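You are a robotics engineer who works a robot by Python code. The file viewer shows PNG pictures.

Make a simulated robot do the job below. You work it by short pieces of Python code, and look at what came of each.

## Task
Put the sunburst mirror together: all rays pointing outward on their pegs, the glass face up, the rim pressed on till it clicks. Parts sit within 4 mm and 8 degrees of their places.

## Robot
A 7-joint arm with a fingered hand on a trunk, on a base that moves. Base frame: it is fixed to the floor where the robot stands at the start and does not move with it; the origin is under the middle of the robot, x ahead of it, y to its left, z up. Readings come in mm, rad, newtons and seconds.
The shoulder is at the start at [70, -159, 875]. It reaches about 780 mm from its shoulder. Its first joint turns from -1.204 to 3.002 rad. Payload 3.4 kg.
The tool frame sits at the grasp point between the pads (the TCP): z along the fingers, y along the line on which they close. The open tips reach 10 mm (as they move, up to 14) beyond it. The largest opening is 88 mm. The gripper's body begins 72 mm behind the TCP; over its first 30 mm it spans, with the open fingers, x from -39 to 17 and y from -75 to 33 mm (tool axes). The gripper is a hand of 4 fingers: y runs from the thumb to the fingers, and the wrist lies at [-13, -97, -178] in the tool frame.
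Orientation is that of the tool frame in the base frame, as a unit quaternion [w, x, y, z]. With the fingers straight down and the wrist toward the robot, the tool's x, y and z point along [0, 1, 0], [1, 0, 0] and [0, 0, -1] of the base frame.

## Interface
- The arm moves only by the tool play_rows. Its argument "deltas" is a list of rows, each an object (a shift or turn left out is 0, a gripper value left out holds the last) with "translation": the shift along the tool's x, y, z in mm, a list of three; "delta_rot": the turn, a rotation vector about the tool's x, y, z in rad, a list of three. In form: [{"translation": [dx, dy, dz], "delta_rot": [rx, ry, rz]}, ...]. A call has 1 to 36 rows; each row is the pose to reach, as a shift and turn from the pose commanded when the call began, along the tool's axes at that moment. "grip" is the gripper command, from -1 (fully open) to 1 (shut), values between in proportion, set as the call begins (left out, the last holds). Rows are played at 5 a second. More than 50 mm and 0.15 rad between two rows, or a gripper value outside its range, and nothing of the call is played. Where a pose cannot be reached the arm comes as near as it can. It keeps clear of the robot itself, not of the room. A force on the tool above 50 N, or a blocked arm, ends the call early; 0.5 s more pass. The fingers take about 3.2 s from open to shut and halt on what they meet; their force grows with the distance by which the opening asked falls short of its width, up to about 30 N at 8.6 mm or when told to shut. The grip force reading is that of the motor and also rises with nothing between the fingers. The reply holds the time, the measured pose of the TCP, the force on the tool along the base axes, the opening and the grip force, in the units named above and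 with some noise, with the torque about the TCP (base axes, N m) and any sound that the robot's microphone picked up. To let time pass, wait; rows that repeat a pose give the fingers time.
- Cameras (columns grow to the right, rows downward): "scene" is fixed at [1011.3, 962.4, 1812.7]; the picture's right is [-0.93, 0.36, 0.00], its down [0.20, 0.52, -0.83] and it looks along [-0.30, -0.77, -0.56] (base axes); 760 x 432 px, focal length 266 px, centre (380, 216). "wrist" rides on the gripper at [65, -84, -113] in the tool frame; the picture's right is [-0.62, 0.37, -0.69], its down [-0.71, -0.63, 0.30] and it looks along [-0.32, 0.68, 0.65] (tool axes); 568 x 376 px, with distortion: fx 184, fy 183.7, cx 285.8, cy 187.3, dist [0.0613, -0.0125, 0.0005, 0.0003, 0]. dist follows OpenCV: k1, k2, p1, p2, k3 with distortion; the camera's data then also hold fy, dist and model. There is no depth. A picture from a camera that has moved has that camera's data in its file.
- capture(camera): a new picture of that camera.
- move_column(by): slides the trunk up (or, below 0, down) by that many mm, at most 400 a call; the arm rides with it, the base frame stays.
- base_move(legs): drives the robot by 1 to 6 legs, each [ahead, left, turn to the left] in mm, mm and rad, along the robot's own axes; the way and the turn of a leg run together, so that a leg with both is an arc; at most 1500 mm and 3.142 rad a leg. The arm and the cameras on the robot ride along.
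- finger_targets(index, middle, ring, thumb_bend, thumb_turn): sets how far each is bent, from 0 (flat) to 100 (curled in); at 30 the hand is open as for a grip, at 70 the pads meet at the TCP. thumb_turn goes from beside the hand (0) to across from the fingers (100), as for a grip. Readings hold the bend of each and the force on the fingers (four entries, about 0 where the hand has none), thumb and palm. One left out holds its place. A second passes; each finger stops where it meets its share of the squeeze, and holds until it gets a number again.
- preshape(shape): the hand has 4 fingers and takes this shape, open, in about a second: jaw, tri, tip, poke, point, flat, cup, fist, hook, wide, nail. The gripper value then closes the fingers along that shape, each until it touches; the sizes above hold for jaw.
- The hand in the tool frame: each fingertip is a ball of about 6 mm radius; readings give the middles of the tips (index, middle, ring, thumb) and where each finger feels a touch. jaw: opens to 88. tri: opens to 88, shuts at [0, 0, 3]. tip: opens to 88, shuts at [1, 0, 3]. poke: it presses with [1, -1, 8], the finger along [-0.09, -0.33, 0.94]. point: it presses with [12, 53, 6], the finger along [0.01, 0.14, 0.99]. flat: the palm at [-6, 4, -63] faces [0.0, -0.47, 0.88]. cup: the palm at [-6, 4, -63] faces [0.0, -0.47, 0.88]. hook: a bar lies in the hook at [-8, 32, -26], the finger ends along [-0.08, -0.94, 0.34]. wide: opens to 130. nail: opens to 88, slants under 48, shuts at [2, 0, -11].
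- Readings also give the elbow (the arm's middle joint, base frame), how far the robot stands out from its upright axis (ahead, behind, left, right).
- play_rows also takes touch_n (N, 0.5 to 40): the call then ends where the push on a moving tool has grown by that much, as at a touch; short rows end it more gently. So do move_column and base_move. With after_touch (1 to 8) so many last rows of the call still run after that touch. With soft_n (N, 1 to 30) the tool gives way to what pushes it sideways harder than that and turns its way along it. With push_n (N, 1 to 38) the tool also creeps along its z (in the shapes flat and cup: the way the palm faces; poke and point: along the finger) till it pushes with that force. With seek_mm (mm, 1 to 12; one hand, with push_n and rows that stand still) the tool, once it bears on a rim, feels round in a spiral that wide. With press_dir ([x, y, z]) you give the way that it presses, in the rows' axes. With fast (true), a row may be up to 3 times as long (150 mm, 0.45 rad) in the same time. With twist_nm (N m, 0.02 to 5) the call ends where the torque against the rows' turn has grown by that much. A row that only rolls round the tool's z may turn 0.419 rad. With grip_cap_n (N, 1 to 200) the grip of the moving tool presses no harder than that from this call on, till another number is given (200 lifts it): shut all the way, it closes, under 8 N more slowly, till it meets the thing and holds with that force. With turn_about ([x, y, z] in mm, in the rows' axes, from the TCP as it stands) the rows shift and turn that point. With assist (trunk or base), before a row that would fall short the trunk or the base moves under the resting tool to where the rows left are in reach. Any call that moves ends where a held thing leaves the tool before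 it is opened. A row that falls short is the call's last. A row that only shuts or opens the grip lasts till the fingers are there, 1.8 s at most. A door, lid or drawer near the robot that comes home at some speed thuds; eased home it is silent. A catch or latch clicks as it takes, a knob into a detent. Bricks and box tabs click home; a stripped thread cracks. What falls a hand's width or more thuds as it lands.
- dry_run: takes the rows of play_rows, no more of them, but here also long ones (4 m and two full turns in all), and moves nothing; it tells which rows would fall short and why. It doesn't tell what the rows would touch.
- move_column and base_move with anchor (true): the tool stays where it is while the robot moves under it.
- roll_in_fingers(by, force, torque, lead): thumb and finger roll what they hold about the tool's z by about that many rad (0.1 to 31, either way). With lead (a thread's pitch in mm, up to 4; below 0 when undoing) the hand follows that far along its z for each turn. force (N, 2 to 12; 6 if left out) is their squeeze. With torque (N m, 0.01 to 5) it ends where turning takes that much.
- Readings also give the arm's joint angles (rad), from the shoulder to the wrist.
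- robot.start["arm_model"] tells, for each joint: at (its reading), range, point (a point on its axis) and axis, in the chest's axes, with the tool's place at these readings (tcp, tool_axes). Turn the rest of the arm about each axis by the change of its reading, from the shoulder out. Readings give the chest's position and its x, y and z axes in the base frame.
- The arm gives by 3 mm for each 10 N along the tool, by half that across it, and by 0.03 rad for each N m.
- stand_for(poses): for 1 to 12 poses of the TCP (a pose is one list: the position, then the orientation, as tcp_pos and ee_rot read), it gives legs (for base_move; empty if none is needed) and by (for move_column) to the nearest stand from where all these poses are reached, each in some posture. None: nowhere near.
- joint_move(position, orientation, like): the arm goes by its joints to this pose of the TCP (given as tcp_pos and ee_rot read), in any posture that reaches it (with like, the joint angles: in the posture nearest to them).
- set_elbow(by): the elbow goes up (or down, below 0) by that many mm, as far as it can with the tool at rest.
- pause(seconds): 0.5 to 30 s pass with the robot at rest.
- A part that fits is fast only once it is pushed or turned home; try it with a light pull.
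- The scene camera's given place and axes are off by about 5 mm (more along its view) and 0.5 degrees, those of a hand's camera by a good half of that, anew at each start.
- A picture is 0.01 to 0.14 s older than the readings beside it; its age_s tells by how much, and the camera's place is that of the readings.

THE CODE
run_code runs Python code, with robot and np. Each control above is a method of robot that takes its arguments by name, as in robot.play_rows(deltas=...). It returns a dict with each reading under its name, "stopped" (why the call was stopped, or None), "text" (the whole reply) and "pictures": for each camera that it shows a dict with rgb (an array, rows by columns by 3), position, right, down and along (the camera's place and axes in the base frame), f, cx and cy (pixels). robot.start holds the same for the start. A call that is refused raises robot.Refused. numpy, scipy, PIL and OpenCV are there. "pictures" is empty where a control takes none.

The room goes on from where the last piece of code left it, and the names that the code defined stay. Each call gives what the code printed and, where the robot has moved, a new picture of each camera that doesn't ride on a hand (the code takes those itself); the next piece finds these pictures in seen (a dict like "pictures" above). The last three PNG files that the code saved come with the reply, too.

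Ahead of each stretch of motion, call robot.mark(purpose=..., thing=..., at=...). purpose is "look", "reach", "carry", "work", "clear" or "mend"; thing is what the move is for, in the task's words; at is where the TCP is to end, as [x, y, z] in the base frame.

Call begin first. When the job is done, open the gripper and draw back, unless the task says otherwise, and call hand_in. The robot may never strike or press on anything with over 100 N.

Request:
begin()

```text
The code runs in /workdir/runs/start0.
t: 0.0
tcp_pos: [453.9, -58.9, 1182.0]
ee_rot: [0.0, 0.707, 0.707, 0.0]
wrist_force: [0.4, 0.3, -0.7]
ft_torque: [-0.03, 0.03, 0.01]
width: 87.6
grasp_force: 0.0
shape: jaw
bend: [30.0, 30.0, 30.0, 30.0, 97.0]
finger forces: [0.1, 0.1, 0.0, 0.0, 0.0, 0.0]
fingertips: [[4.8, 49.0, 2.0], [-9.4, 49.2, 3.0], [-23.1, 50.5, -0.3], [0.2, -49.7, 1.7]]
joint angles: [2.655, 0.073, 1.368, 0.454, 1.916, 1.89, -2.749]
elbow: [208.4, -152.1, 1122.2]
trunk travel left (down, up): [-498.0, 342.0]
robot x, y, heading: [2.6, -2.7, 0.001]
stands out: [518.0, 225.0, 221.0, 222.0]
chest position: [0.3, 0.2, 875.0]
chest axes: [[1.0, 0.0, -0.0004], [0.0, 1.0, 0.0007], [0.0004, -0.0007, 1.0]]
at 0 s; pictures: scene
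```

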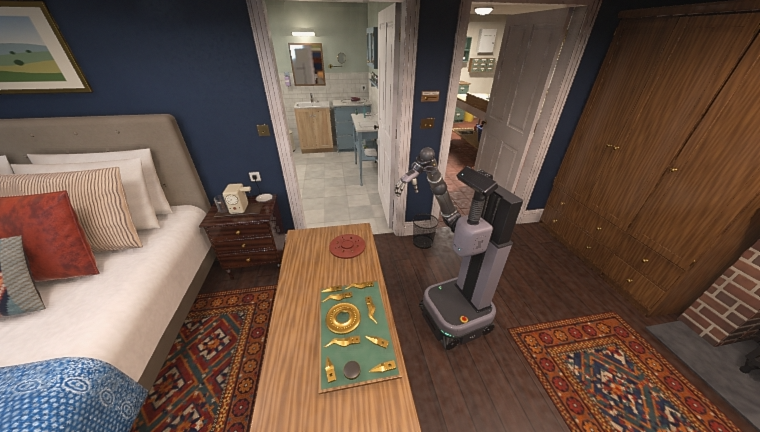

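```python
from PIL import Image
import cv2, json
print({k:v for k,v in robot.start.items() if k not in('pictures','text')})
r=robot.capture(camera='scene'); S0=r['pictures']['scene']
print({k:v for k,v in S0.items() if k!='rgb'})
Image.fromarray(S0['rgb']).crop((270,210,450,410)).resize((1080,1200),Image.LANCZOS).save('a.png')
r=robot.capture(camera='wrist'); W0=r['pictures']['wrist']
print({k:v for k,v in W0.items() if k!='rgb'})
Image.fromarray(W0['rgb']).resize((1136,752),Image.LANCZOS).save('b.png')
```

```text
{'stopped': None, 't': 0.0, 'tcp_pos': [453.9, -58.9, 1182.0], 'ee_rot': [0.0, 0.707, 0.707, 0.0], 'wrist_force': [0.4, 0.3, -0.7], 'ft_torque': [-0.03, 0.03, 0.01], 'width': 87.6, 'grasp_force': 0.0, 'shape': 'jaw', 'bend': [30.0, 30.0, 30.0, 30.0, 97.0], 'finger forces': [0.1, 0.1, 0.0, 0.0, 0.0, 0.0], 'fingertips': [[4.8, 49.0, 2.0], [-9.4, 49.2, 3.0], [-23.1, 50.5, -0.3], [0.2, -49.7, 1.7]], 'joint angles': [2.655, 0.073, 1.368, 0.454, 1.916, 1.89, -2.749], 'elbow': [208.4, -152.1, 1122.2], 'trunk travel left (down, up)': [-498.0, 342.0], 'robot x, y, heading': [2.6, -2.7, 0.001], 'stands out': [518.0, 225.0, 221.0, 222.0], 'chest position': [0.3, 0.2, 875.0], 'chest axes': [[1.0, 0.0, -0.0004], [0.0, 1.0, 0.0007], [0.0004, -0.0007, 1.0]], 'arm_model': {'at': [2.65499, 0.07295, 1.36886, 0.45431, 1.91672, 1.89037, -2.74889], 'range': [[-1.15192, 2.96706], [-0.40143, 2.56563], [-2.56563, 2.56563], [0.03491, 2.51327], [-2.86234, 2.86234], [-2.00713, 2.00713], [-3.00197, 3.00197]], 'point': [[69.7, -91.5, 0.4], [69.7, -158.2, 0.4], [108.8, -164.3, 74.4], [206.0, -150.5, 246.2], [254.3, -142.4, 330.8], [355.9, -70.1, 485.6], [389.0, -70.2, 441.7]], 'axis': [[0.0, -1.0, 0.0007], [0.8841, -0.0003, -0.4673], [0.4661, -0.0723, 0.8818], [-0.8593, 0.2004, 0.4706], [0.5113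, 0.3638, 0.7786], [-0.3056, 0.9237, -0.231], [0.602, -0.0005, -0.7985]], 'slides': [False, False, False, False, False, False, False], 'tcp': [452.8, -57.6, 307.8], 'tool_axes': [[0.0, 1.0, -0.0006], [1.0, 0.0, 0.0002], [0.0002, -0.0006, -1.0]]}}
{'position': array([1011.3,  962.4, 1812.7]), 'right': array([-0.9322,  0.3619,  0.    ]), 'down': array([ 0.2013,  0.5185, -0.8311]), 'along': array([-0.3008, -0.7747, -0.5562]), 'f': 265.8, 'cx': 380.0, 'cy': 216.0, 'age_s': 0.069}
{'position': array([ 369.5,    6. , 1294.9]), 'right': array([ 0.3683, -0.621 ,  0.692 ]), 'down': array([-0.6301, -0.7139, -0.3053]), 'along': array([ 0.6835, -0.3237, -0.6542]), 'f': 184.0, 'cx': 285.8, 'cy': 187.3, 'fy': 183.7, 'dist': array([ 0.0613, -0.0125,  0.0005,  0.0003,  0.    ]), 'model': 'radial', 'age_s': 0.021}
at 0 s; pictures: a.png, b.png
```

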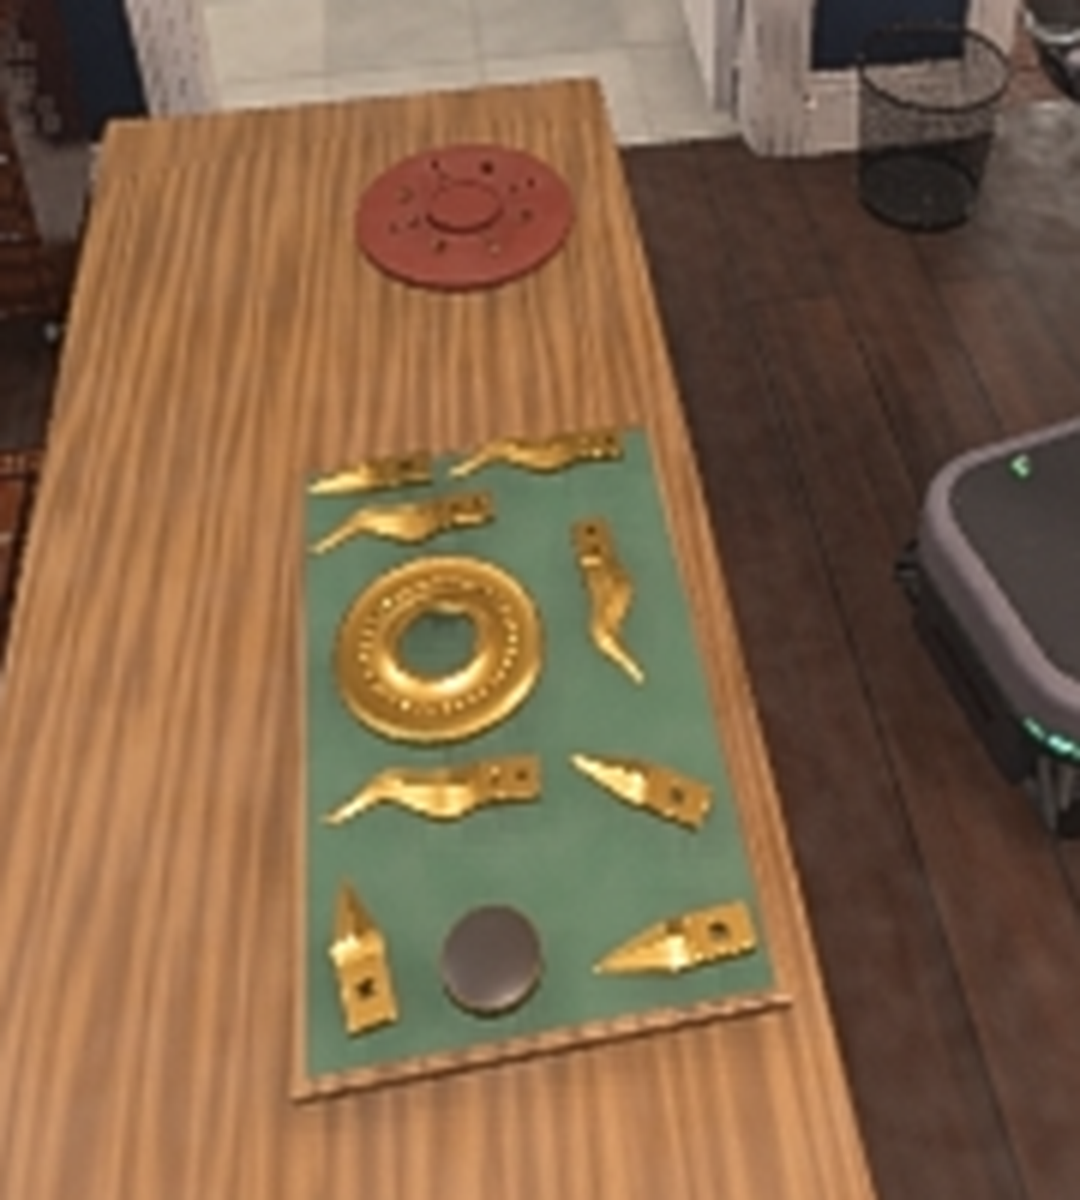

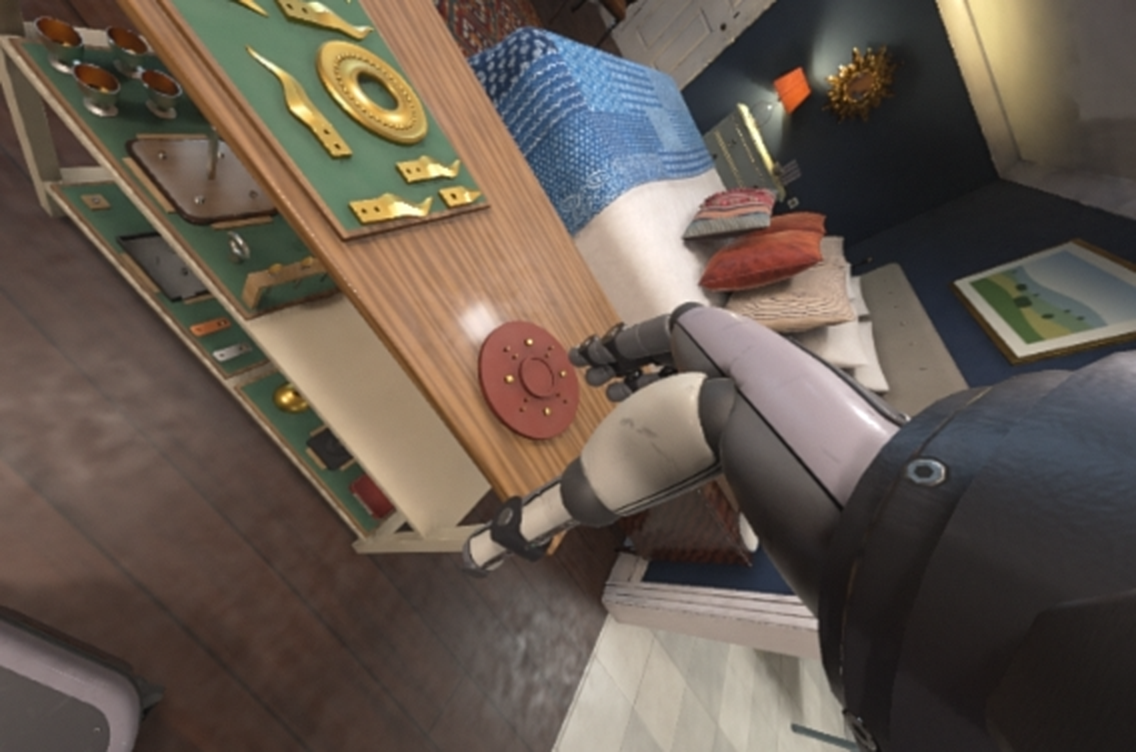

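```python
from scipy.spatial.transform import Rotation as Rot
from scipy.optimize import least_squares
np.set_printoptions(precision=2,suppress=True,linewidth=160)
def cap(cam,n=6):
    ps=[robot.capture(camera=cam) for _ in range(n)]
    P=dict(ps[-1]['pictures'][cam])
    P['rgb']=np.mean([p['pictures'][cam]['rgb'].astype(float) for p in ps],0)
    for k in('position','right','down','along'): P[k]=np.mean([p['pictures'][cam][k] for p in ps],0)
    P['read']={k:v for k,v in ps[-1].items() if k!='pictures'}
    return P
def KD(P):
    K=np.array([[P['f'],0,P['cx']],[0,P.get('fy',P['f']),P['cy']],[0,0,1.]]); return K,np.array(P.get('dist',np.zeros(5)),float)
def Rc(P): return np.array([P['right'],P['down'],P['along']]).T
def ray(P,uv):
    K,D=KD(P); uv=np.array(uv,float).reshape(-1,1,2)
    n=cv2.undistortPointsIter(uv,K,D,None,None,(3,50,1e-9)).reshape(-1,2)
    d=np.c_[n,np.ones(len(n))]@Rc(P).T
    return d/np.linalg.norm(d,axis=1)[:,None]
def onz(P,uv,z):
    d=ray(P,uv); o=P['position']; return np.squeeze(o+d*((z-o[2])/d[:,2])[:,None])
def proj(P,X):
    X=np.array(X,float).reshape(-1,3); c=(X-P['position'])@Rc(P); K,D=KD(P)
    x=c[:,0]/c[:,2]; y=c[:,1]/c[:,2]; r2=x*x+y*y; k=1+D[0]*r2+D[1]*r2*r2
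    xd=x*k+2*D[2]*x*y+D[3]*(r2+2*x*x); yd=y*k+D[2]*(r2+2*y*y)+2*D[3]*x*y
    o=np.c_[K[0,0]*xd+K[0,2],K[1,1]*yd+K[1,2]]
    o[(c[:,2]<=0)|((r2>5)&(D[0]!=0))]=-1000
    return o
def tri(obs):
    A=np.zeros((3,3));b=np.zeros(3)
    for P,uv in obs:
        d=ray(P,uv)[0];M=np.eye(3)-np.outer(d,d);A+=M;b+=M@P['position']
    X=np.linalg.solve(A,b); return X,[proj(P,X)[0]-uv for P,uv in obs]
def u8(a): return np.clip(a,0,255).astype(np.uint8)
def crop(P,box,s,fn=None):
    x0,y0,x1,y1=box
    im=cv2.resize(P['rgb'][y0:y1,x0:x1].astype(np.float32),None,fx=s,fy=s,interpolation=cv2.INTER_CUBIC)
    im=u8(im).copy()
    step=10 if s>=5 else 50
    for x in range((x0+step-1)//step*step,x1,step):
        X=int((x-x0+.5)*s); cv2.line(im,(X,0),(X,8),(255,255,255),1); cv2.putText(im,str(x),(X-12,22),0,.4,(255,255,255),1)
    for y in range((y0+step-1)//step*step,y1,step):
        Y=int((y-y0+.5)*s); cv2.line(im,(0,Y),(8,Y),(255,255,255),1); cv2.putText(im,str(y),(10,Y+4),0,.4,(255,255,255),1)
    if fn: Image.fromarray(im).save(fn)
    return im
def ortho(P,xr,yr,z,s,fn=None,grid=20):
    # picture: up=+x, left=+y
    xs=xr[1]-(np.arange(int((xr[1]-xr[0])*s)))/s; ys=yr[1]-(np.arange(int((yr[1]-yr[0])*s)))/s
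    Y,X=np.meshgrid(ys,xs); uv=proj(P,np.c_[X.ravel(),Y.ravel(),np.full(X.size,z)]).reshape(*X.shape,2).astype(np.float32)
    im=u8(cv2.remap(P['rgb'].astype(np.float32),uv[...,0],uv[...,1],cv2.INTER_CUBIC)).copy()
    if grid:
        for x in range(int(np.ceil(xr[0]/grid))*grid,int(xr[1]),grid):
            r=int(round((xr[1]-x)*s)); cv2.putText(im,str(x),(2,r+4),0,.4,(255,255,255),1)
            for y in range(int(np.ceil(yr[0]/grid))*grid,int(yr[1]),grid):
                c=int(round((yr[1]-y)*s)); cv2.circle(im,(c,r),1,(0,255,255),-1)
        for y in range(int(np.ceil(yr[0]/grid))*grid,int(yr[1]),grid):
            c=int(round((yr[1]-y)*s)); cv2.putText(im,str(y),(c-14,12),0,.4,(255,255,255),1)
    if fn: Image.fromarray(im).save(fn)
    return im
S0=cap('scene',12); W0=cap('wrist',12)
print(W0['read'])
crop(W0,(225,150,305,230),12,'a.png'); crop(W0,(100,0,260,130),7,'b.png'); crop(S0,(315,225,385,310),14,'c.png')
```

```text
{'stopped': None, 'text': 'taken', 'taken': ''}
at 0 s; pictures: a.png, b.png, c.png
```

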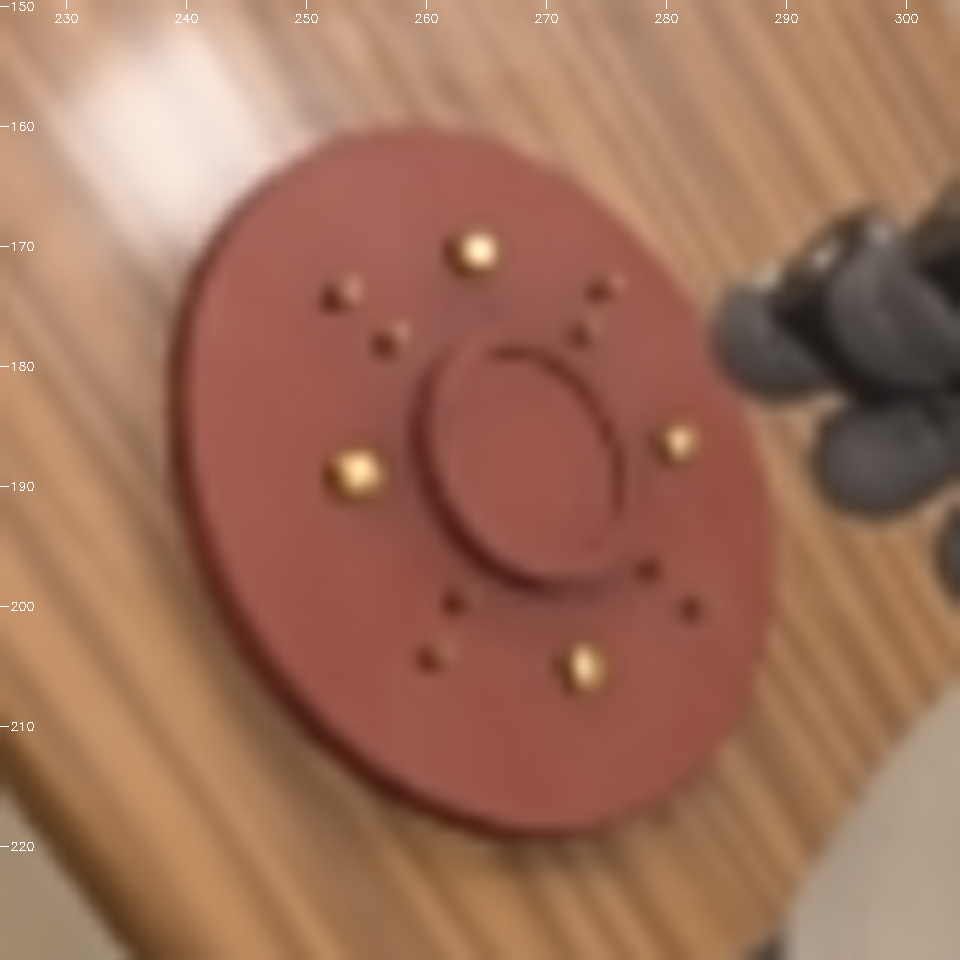

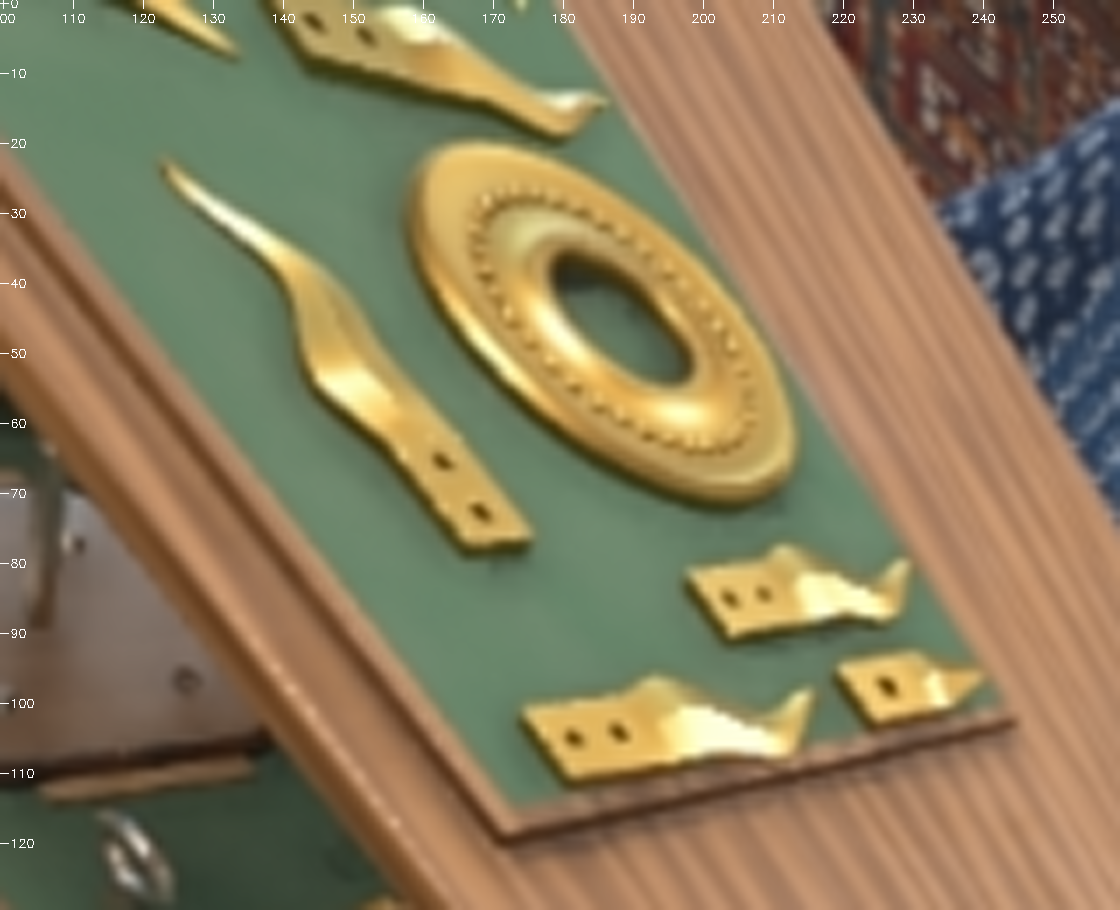

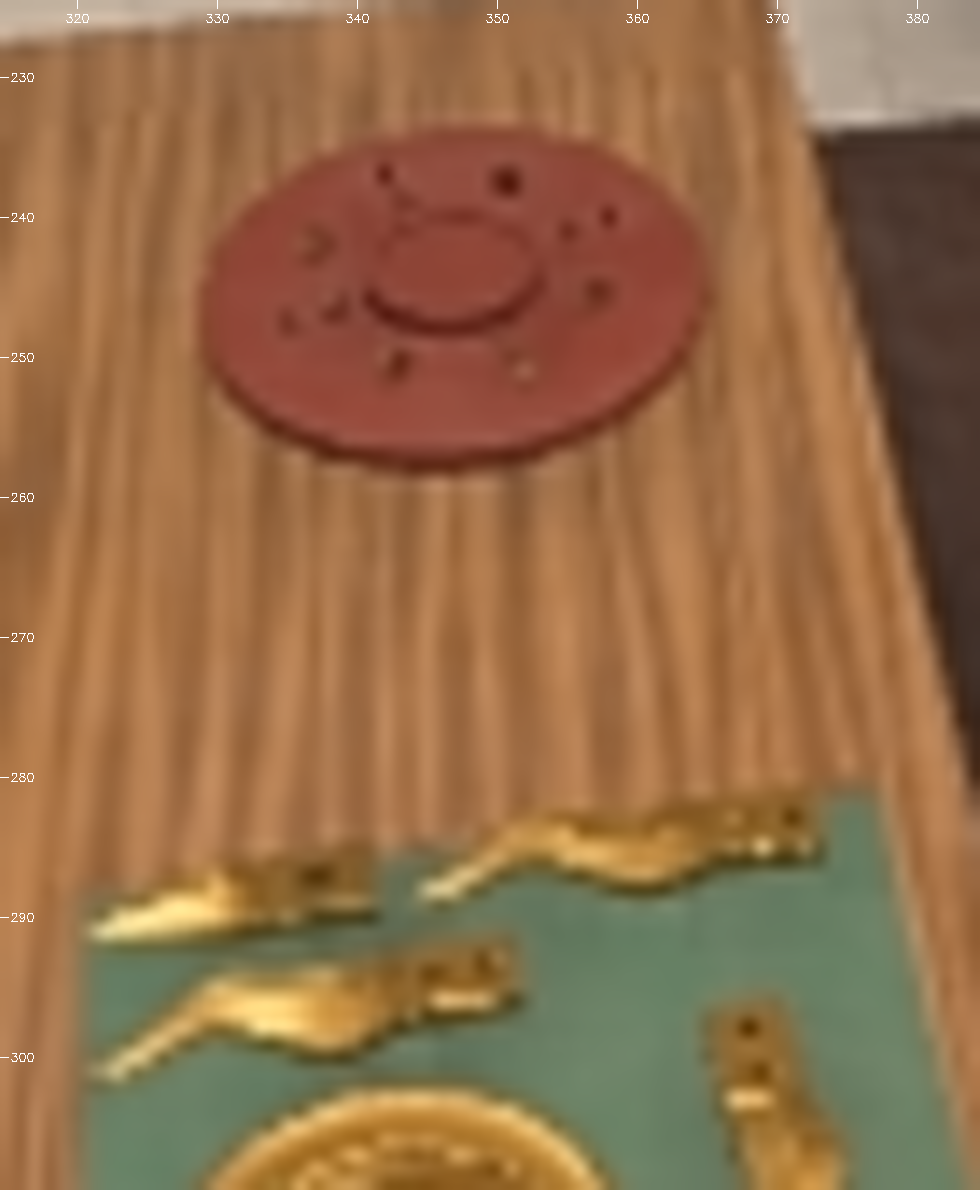

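```python
pairs={'hub':((346.9,243.4),(268.3,187.9)),'L1h1':((371.2,282.8),(181.4,104.7)),'L3h1':((367.9,297.8),(168.1,72.6)),'L3h2':((368.7,301),(162.7,65.2)),'S1h':((337.2,287),(226.3,97.5)),'L2h1':((349,293.3),(203.7,85)),'L3tip':((376.5,323.5),(123,22.5)),'L1tip':((344.5,288.4),(215.2,98.2)),'L2tip':((321.3,301.6),(229.2,79.7))}
for k,(a,b) in pairs.items(): print(k,*tri([(S0,a),(W0,b)]))
```

```text
hub [ 766.08 -161.42  861.88] [array([0.97, 1.14]), array([ 2.49, -0.04])]
L1h1 [735.43 159.17 867.51] [array([1.56, 0.9 ]), array([3.77, 0.46])]
L3h1 [776.9  234.96 867.34] [array([1.84, 1.  ]), array([4.28, 0.85])]
L3h2 [779.36 252.88 868.26] [array([1.88, 0.99]), array([4.39, 0.96])]
S1h [889.29 128.76 868.21] [array([1.44, 1.22]), array([2.81, 0.26])]
L2h1 [847.96 182.61 867.69] [array([1.7 , 1.21]), array([3.47, 0.49])]
L3tip [784.21 359.9  859.52] [array([1.91, 0.81]), array([4.69, 1.55])]
L1tip [858.14 142.34 859.75] [array([1.71, 1.31]), array([3.42, 0.35])]
L2tip [971.98 175.03 858.88] [array([1.43, 1.26]), array([2.51, 0.29])]
at 0 s; pictures: none, as the robot has not moved
```

```python
ortho(S0,(600,1150),(-330,620),860,1.5,'a.png',50); ortho(W0,(600,1150),(-330,620),860,1.5,'b.png',50)
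crop(S0,(315,325,405,398),13,'c.png')
```

```text
at 0 s; pictures: a.png, b.png, c.png
```

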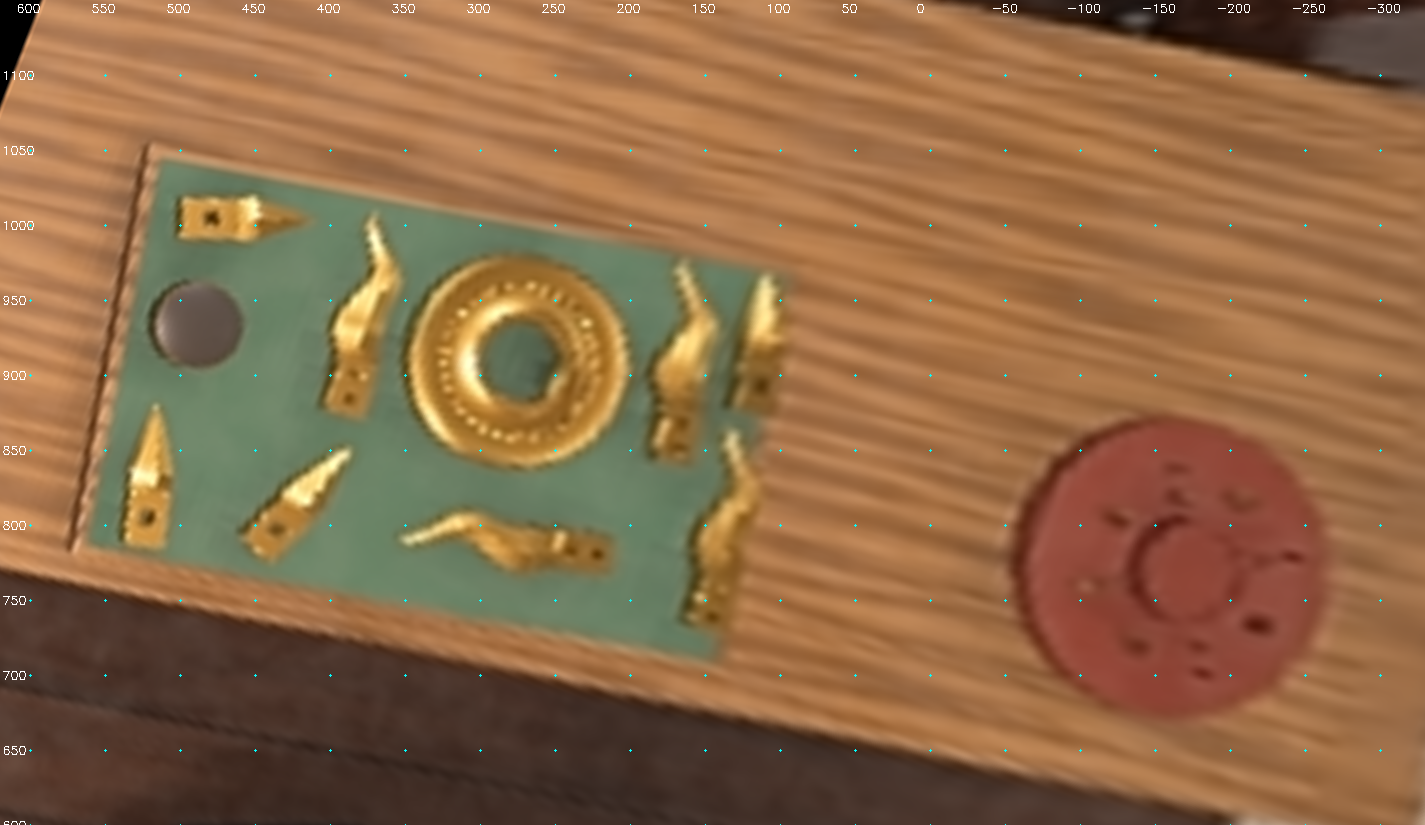

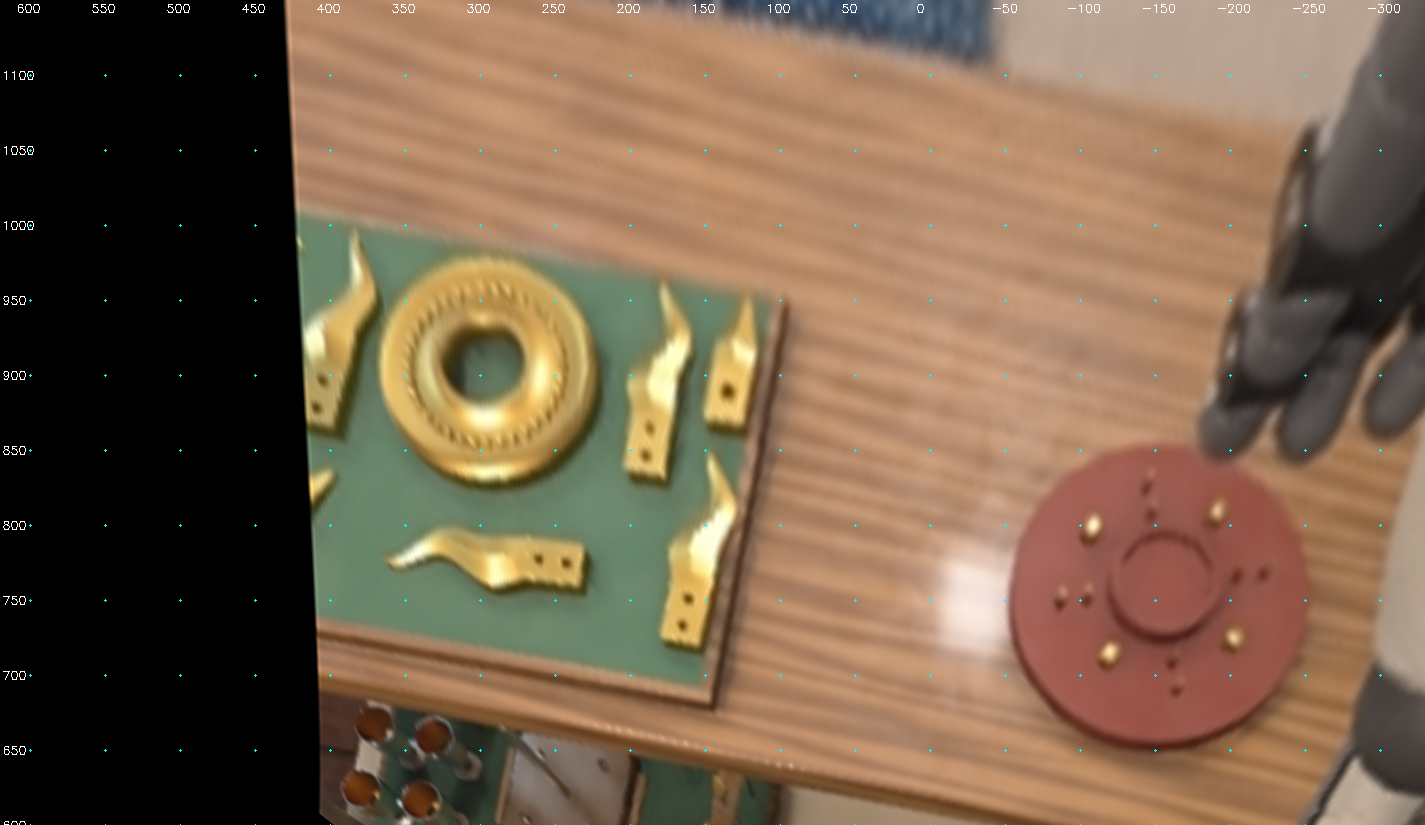

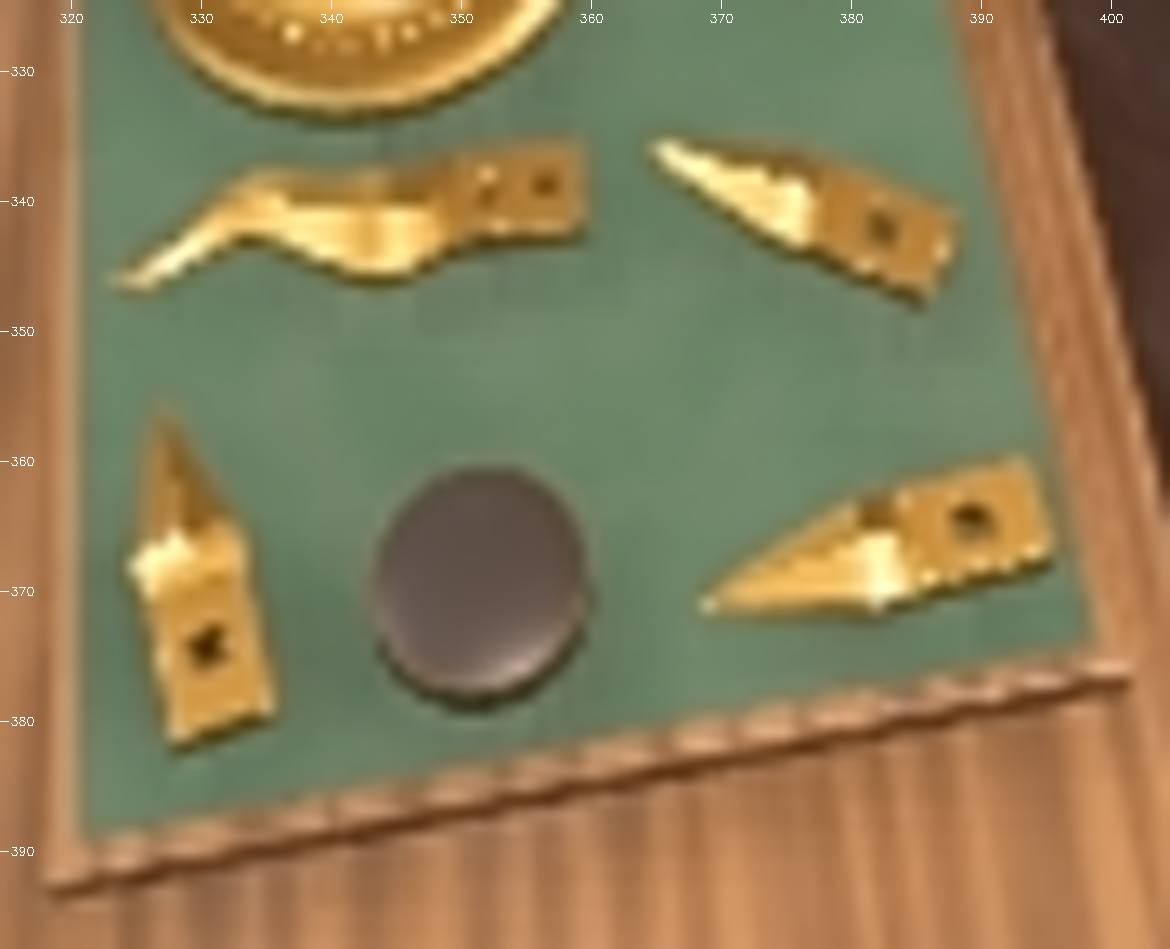

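```python
AM=robot.start['arm_model']
q0=np.array(AM['at']); PT=np.array(AM['point']); AX=np.array(AM['axis']); AX/=np.linalg.norm(AX,axis=1)[:,None]; RG=np.array(AM['range'])
def rv(v): return Rot.from_rotvec(v).as_matrix()
def fk(q):
    R=np.eye(3);t=np.zeros(3);pts=[];axs=[]
    for i in range(7):
        pts.append(R@PT[i]+t);axs.append(R@AX[i])
        Ri=cv2.Rodrigues(AX[i]*(q[i]-q0[i]))[0]; t=R@(PT[i]-Ri@PT[i])+t; R=R@Ri
    return R@np.array(AM['tcp'])+t,R@np.array(AM['tool_axes']).T,np.array(pts),np.array(axs)
def Rz(deg): return rv([0,0,np.radians(deg)])
R0=np.array([[0,1,0],[1,0,0],[0,0,-1.]])
def Ryaw(psi): return Rz(psi)@R0
def q2R(q): return Rot.from_quat([q[1],q[2],q[3],q[0]]).as_matrix()
def R2q(R):
    q=Rot.from_matrix(R).as_quat(); return [q[3],q[0],q[1],q[2]]
def mkrows(p0,Rr,poses):
    return [{'translation':(Rr.T@(np.array(p)-p0)).tolist(),'delta_rot':Rot.from_matrix(Rr.T@R).as_rotvec().tolist()} for p,R in poses]
p0=np.array(robot.start['tcp_pos'])
r=robot.dry_run(deltas=mkrows(p0,R0,[([450,0,700],Ryaw(80)),([450,0,600],Ryaw(80)),([450,-300,600],Ryaw(170)),([450,-300,600],Ryaw(20)),([450,-300,600],Ryaw(-90))]))
print(r)
print(robot.stand_for(poses=[[760,160,870]+R2q(Ryaw(82)),[830,-150,870]+R2q(Ryaw(97)),[1005,470,870]+R2q(Ryaw(0))]))
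print(fk(q0)[2]); print(fk(np.zeros(7)))
for uv in [(100,49),(160,129),(245,240)]: print(onz(W0,uv,850))
for uv in [(370,224),(287,231),(421,431)]: print(onz(S0,uv,850))
for uv in [(178,276),(22,107)]: print('leg',onz(W0,uv,0))
crop(S0,(380,130,540,360),5,'a.png')
```

```text
{'stopped': None, 'text': 'would fall short: row 1, 2, 3, 4 (row 1: joint 7 at its end (1 is at the shoulder); short by 121.0 mm and 0.349 rad; another posture of the arm reaches the last pose; with assist the robot looks for a place from which the rows are in reach)\nfingertips at the last pose, as now bent (base frame): [[454.0, -349.0, 599.0], [440.0, -350.0, 598.0], [426.0, -350.0, 601.0], [449.0, -250.0, 600.0]]', 'would fall short': 'row 1, 2, 3, 4 (row 1: joint 7 at its end (1 is at the shoulder); short by 121.0 mm and 0.349 rad; another posture of the arm reaches the last pose; with assist the robot looks for a place from which the rows are in reach)', 'fingertips at the last pose, as now bent (base frame)': [[454.0, -349.0, 599.0], [440.0, -350.0, 598.0], [426.0, -350.0, 601.0], [449.0, -250.0, 600.0]], 'pictures': {}}
{'stopped': None, 'text': 'legs: [[375.0, 225.0, 0.0], [0.0, 0.0, 1.047]]\nby: 200.0', 'legs': [[375.0, 225.0, 0.0], [0.0, 0.0, 1.047]], 'by': 200.0, 'pictures': {}}
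[[  69.7  -91.5    0.4]
 [  69.7 -158.2    0.4]
 [ 108.8 -164.3   74.4]
 [ 206.  -150.5  246.2]
 [ 254.3 -142.4  330.8]
 [ 355.9  -70.1  485.6]
 [ 389.   -70.2  441.7]]
(array([  40.14, -146.03, -771.83]), array([[-0. ,  0.8, -0.6],
       [ 1. , -0. , -0. ],
       [-0. , -0.6, -0.8]]), array([[  69.7 ,  -91.5 ,    0.4 ],
       [  69.68, -158.2 ,    0.49],
       [  69.72, -158.29,  -83.43],
       [  41.19, -158.34, -279.23],
       [  69.7 , -158.47, -372.74],
       [  69.72, -158.61, -571.52],
       [  69.76, -158.59, -626.5 ]]), array([[ 0., -1.,  0.],
       [-1.,  0., -0.],
       [ 0., -0., -1.],
       [-0.,  1., -0.],
       [ 0., -0., -1.],
       [ 0., -1.,  0.],
       [ 0., -0., -1.]]))
[686.15 320.56 850.  ]
[645.7  141.05 850.  ]
[ 580.23 -188.33  850.  ]
[ 581.19 -317.49  850.  ]
[1069.92 -429.63  850.  ]
[790.49 727.71 850.  ]
leg [ 563.68 -325.42    0.  ]
leg [767.91 717.48   0.  ]
at 0 s; pictures: scene, a.png
```

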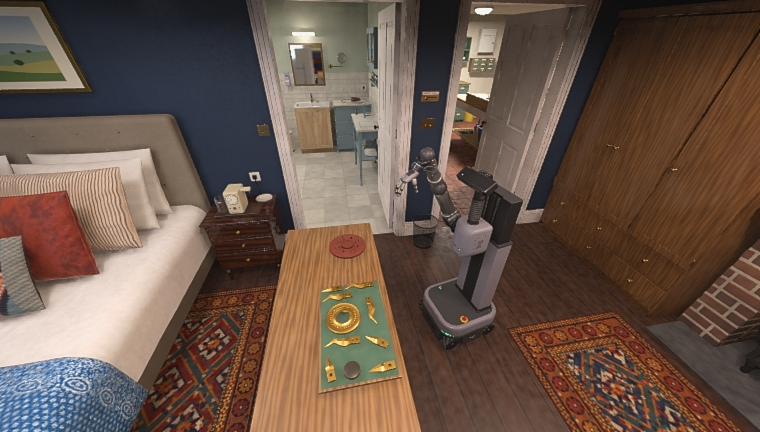

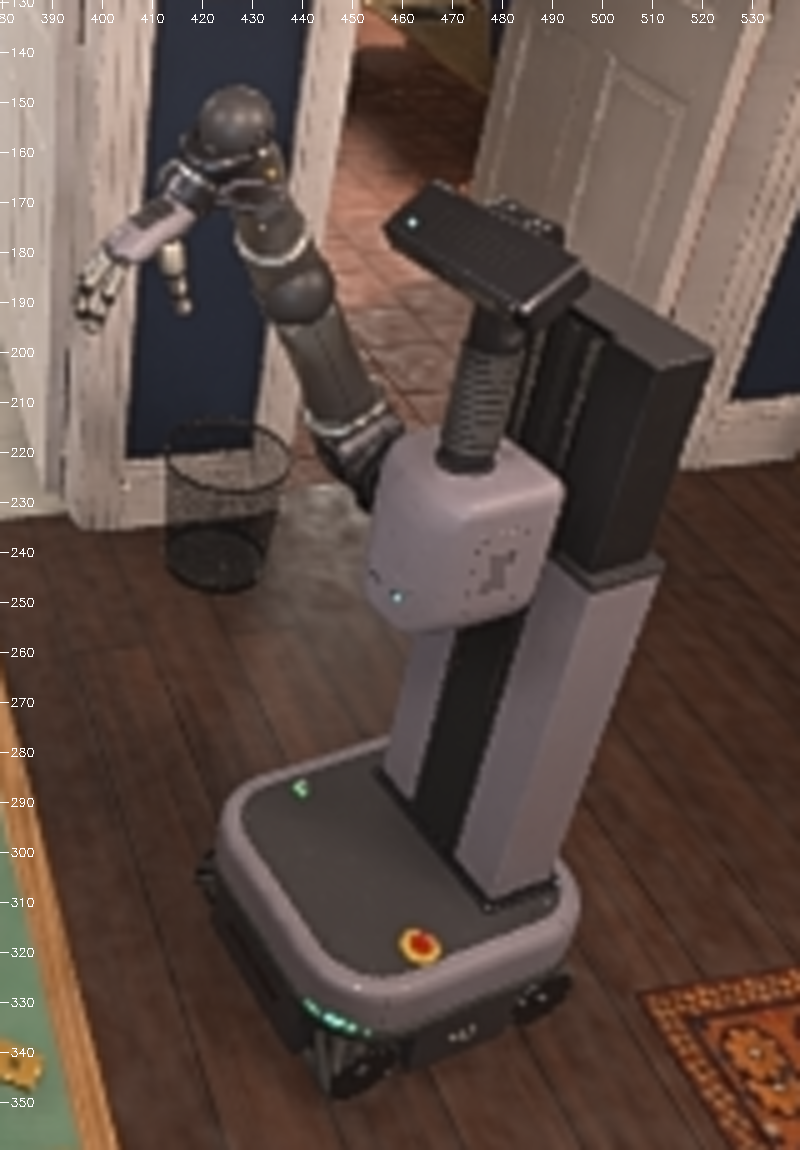

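```python
tz,Rzero,pz,az=fk(np.zeros(7)); U,_,Vt=np.linalg.svd(Rzero); Rzero=U@Vt
SH=pz[1]; wt=Rzero.T@(pz[5]-tz); print(wt)
e0=np.array([-28.5,0,-279.7]); f0=np.array([28.5,0,-292.3])
def Ry(a): c,s=np.cos(a),np.sin(a); return np.array([[c,0,s],[0,1,0],[-s,0,c]])
_q4=np.linspace(0.2,2.513,500); _d=np.array([np.linalg.norm(e0+Ry(a)@f0) for a in _q4])
SW=np.radians(np.arange(-180,180,5.))
def wrap(a): return (a+np.pi)%(2*np.pi)-np.pi
def ik(p,R):
    w=p+R@wt-SH; d=np.linalg.norm(w)
    if d>_d[0] or d<_d[-1]: return np.zeros((0,7)),np.zeros((0,3))
    q4=np.interp(-d,-_d,_q4); w0=e0+Ry(q4)@f0; a=w0/np.linalg.norm(w0); b=w/d
    ea=e0-a*(e0@a); ea/=np.linalg.norm(ea); up=np.array([0,0,1.])-b*b[2]; up/=np.linalg.norm(up)
    B=np.c_[b,up,np.cross(b,up)]@np.c_[a,ea,np.cross(a,ea)].T
    Rs=Rot.from_rotvec(SW[:,None]*b)*Rot.from_matrix(B)
    s=-Rs.as_euler('YXZ'); Rw=Rot.from_matrix(Ry(q4).T)*Rs.inv()*Rot.from_matrix(R@Rzero.T); ww=-Rw.as_euler('ZYZ')
    el=Rs.apply(e0)+SH; Q=[]
    for s_ in (s,np.c_[s[:,0]+np.pi,np.pi-s[:,1],s[:,2]+np.pi]):
        for w_ in (ww,np.c_[ww[:,0]+np.pi,-ww[:,1],ww[:,2]+np.pi]):
            Q.append(wrap(np.c_[s_,np.full(len(SW),q4),w_]))
    Q=np.vstack(Q); el=np.tile(el,(4,1)); ok=((Q>RG[:,0])&(Q<RG[:,1])).all(1)
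    return Q[ok],el[ok]
Q,el=ik(*fk(q0)[:2]); i=np.argmin(np.abs(Q-q0).sum(1)); print(Q[i],q0)
def tochest(st,p,R):
    Rb=Rz(st[2]); return Rb.T@(np.array(p,float)-[st[0],st[1],st[3]]),Rb.T@R
def best(st,p,R,br):
    Q,el=ik(*tochest(st,p,R))
    ok=(np.sign(Q[:,5])==br)&(el[:,2]+st[3]>960)&(Q[:,1]<1.5)
    Q=Q[ok]
    if not len(Q): return -1,None
    lo=RG[:,0].copy(); lo[3]=0.3
    m=np.minimum(Q-lo,RG[:,1]-Q).min(1); i=m.argmax(); return m[i],Q[i]
import warnings; warnings.filterwarnings('ignore')
for st in [(385,300,-11,1100),(385,300,-11,1210),(360,180,-11,1200)]:
  print(st)
  for nm,p in [('plate',[760,-157,870]),('L1',[765,155,870]),('rim',[905,290,870]),('S3',[820,525,870]),('S4',[1000,470,870])]:
    for br in(-1,1):
        print(nm.ljust(6),br,' '.join((lambda m,q:'   .  ' if m<0 else '%d/%+.1f'%(min(9,m*10),q[6]))(*best(st,p,Ryaw(a),br)) for a in range(-180,180,20)))
print(list(range(-180,180,20)))
```

```text
[ -12.75  -96.88 -177.8 ]
[ 2.65  0.07  1.39  0.46  1.9   1.89 -2.75] [ 2.65  0.07  1.37  0.45  1.92  1.89 -2.75]
(385, 300, -11, 1100)
plate  -1 5/+2.5 5/+2.4 6/+2.4 6/+2.3 6/+2.3 5/+2.0 4/+1.6 4/-2.1 5/-2.1 6/-2.2 6/-2.3 8/-1.1 8/-1.6 6/-2.2 4/-2.5 3/-2.7 1/-2.8 3/+2.6
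plate  1 3/-0.3 5/-0.5 7/-0.6 6/-0.7 6/-0.9 5/-1.1 4/-0.2 4/+0.9 5/+1.0 6/+1.0 6/+0.9 7/+0.8 6/+0.7 5/+0.5 3/+0.3 2/+0.1 2/-0.2 2/-0.6
L1     -1 4/-2.5 3/-2.6 1/-2.8 1/+2.8 2/+2.8 2/+2.7 2/+2.7 1/+2.7 0/+2.8 0/+2.6 1/-2.7 2/-2.6 3/-2.6 4/-2.4 6/-2.0 7/-2.0 7/-2.2 6/-2.4
L1     1 4/+0.7 4/+0.4 5/+0.1 5/-0.0 5/-0.2 4/-0.4 2/-0.5 1/-0.4 0/-0.1 0/+0.3 1/+0.5 2/+0.5 3/+0.6 4/+0.7 6/+1.9 6/+1.6 5/+1.3 4/+1.0
rim    -1    .      .      .      .   0/+2.6 2/+2.4 3/+2.2 4/+2.0 5/+1.8 6/+1.5 7/+1.1 8/+0.4 8/-0.2 7/-0.8 6/-1.2 4/-1.6    .      .  
rim    1    .      .      .      .   0/-0.6 2/-0.7 3/-0.9 4/-1.1 5/-1.4 7/-1.8 7/-2.1 3/-2.6 3/+2.6 6/+2.3 6/+1.9 4/+1.5    .      .  
S3     -1    .      .      .      .      .      .      .      .      .      .   1/+1.2 1/+0.9 2/+0.4 2/-0.2 1/-0.8    .      .      .  
S3     1    .      .      .      .      .      .      .      .      .      .   1/-1.9 1/-2.3 2/-2.7 1/+2.8 1/+2.4    .      .      .  
S4     -1    .      .      .      .      .      .      .      .      .      .      .      .      .      .      .      .      .      .  
S4     1    .      .      .      .      .      .      .      .      .      .      .      .      .      .      .      .      .      .  
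(385, 300, -11, 1210)
plate  -1 5/+2.5 5/+2.4 5/+2.4 5/+2.4 6/+2.4 6/+2.3 4/+2.3 3/+1.5 5/-2.4 8/+0.1 9/-0.9 9/-1.5 8/-2.1 6/-2.3 4/-2.5 2/-2.7 1/-2.8 3/+2.6
plate  1 4/-0.2 6/-0.4 8/-0.5 9/-0.6 8/-0.6 7/-0.4 6/+0.1 6/+0.5 6/+0.7 8/+0.7 9/+0.7 9/+0.7 7/+0.6 6/+1.2 4/+0.3 2/+0.1 2/-0.2 3/-0.5
L1     -1 5/-2.5 3/-2.6 1/-2.8 0/+3.0 0/+2.9 1/+2.8 3/+2.6 3/+2.7 2/+2.7 1/+1.7 2/+0.6 3/+0.9 4/-0.8 6/-2.3 7/-2.2 8/-2.0 8/-2.1 6/-2.3
L1     1 5/+0.6 5/+0.4 5/+0.2 5/+0.1 5/-0.1 5/-0.2 4/-0.3 3/-0.3 2/-0.2 2/-0.1 2/-0.0 3/+0.0 4/+0.2 6/+0.5 7/+1.8 8/+1.5 6/+1.2 6/+0.9
rim    -1    .      .      .      .      .   1/+2.3 3/+2.2 4/+2.0 5/+1.9 5/+1.7 5/+1.5 7/+0.5 7/-0.3 6/-0.9 5/-1.4 1/-2.1    .      .  
rim    1    .      .      .      .      .   1/-0.8 3/-0.9 4/-1.2 5/-1.5 7/-1.9 7/-2.2 6/-2.3 4/+2.5 6/+2.2 5/+1.7 1/+1.2    .      .  
S3     -1    .      .      .      .      .      .      .      .      .      .   1/+1.1 1/+0.8 2/+0.3 1/-0.3 0/-0.9    .      .      .  
S3     1    .      .      .      .      .      .      .      .      .      .   1/-2.0 1/-2.4 2/-2.8 1/+2.8 0/+2.2    .      .      .  
S4     -1    .      .      .      .      .      .      .      .      .      .      .      .      .      .      .      .      .      .  
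S4     1    .      .      .      .      .      .      .      .      .      .      .      .      .      .      .      .      .      .  
(360, 180, -11, 1200)
plate  -1 2/+2.7 3/+2.7 3/+2.6 3/+2.6 3/+2.6 5/+2.4 4/+2.5 3/+2.1 2/+1.2 5/+0.9 6/+0.3 7/-2.2 9/-1.7 9/-1.9 8/-2.1 6/-2.3 4/-2.5 3/-2.7
plate  1 5/+0.1 6/-0.1 7/-0.3 7/-0.3 7/-0.4 5/-0.4 4/-0.3 4/+0.1 4/+0.3 5/+0.4 6/+0.5 7/+0.6 7/+1.9 7/+1.6 6/+1.3 5/+0.9 4/+0.6 4/+0.3
L1     -1 4/-2.3 3/-2.6 2/-2.8 0/-3.0 0/+3.0 1/+2.9 3/+2.7 4/+2.5 4/+2.3 4/+2.3 2/+1.5 4/+0.7 5/+0.7 6/-1.3 8/-1.2 8/-1.4 6/-1.8 5/-2.1
L1     1 4/+0.8 3/+0.5 2/+0.3 2/+0.1 2/-0.1 3/-0.2 3/-0.4 4/-0.7 4/-0.8 4/-0.9 4/-0.9 4/-0.8 5/-0.8 6/+2.3 8/+2.1 8/+1.7 6/+1.4 5/+1.1
rim    -1    .      .      .      .      .      .      .      .   1/+1.6 2/+1.3 3/+0.9 3/+0.4 3/-0.2 2/-0.9    .      .      .      .  
rim    1    .      .      .      .      .      .      .      .   1/-1.6 2/-1.9 3/-2.2 3/-2.6 2/+2.7 2/+2.2    .      .      .      .  
S3     -1    .      .      .      .      .      .      .      .      .      .      .      .      .      .      .      .      .      .  
S3     1    .      .      .      .      .      .      .      .      .      .      .      .      .      .      .      .      .      .  
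S4     -1    .      .      .      .      .      .      .      .      .      .      .      .      .      .      .      .      .      .  
S4     1    .      .      .      .      .      .      .      .      .      .      .      .      .      .      .      .      .      .  
[-180, -160, -140, -120, -100, -80, -60, -40, -20, 0, 20, 40, 60, 80, 100, 120, 140, 160]
at 0 s; pictures: none, as the robot has not moved
```

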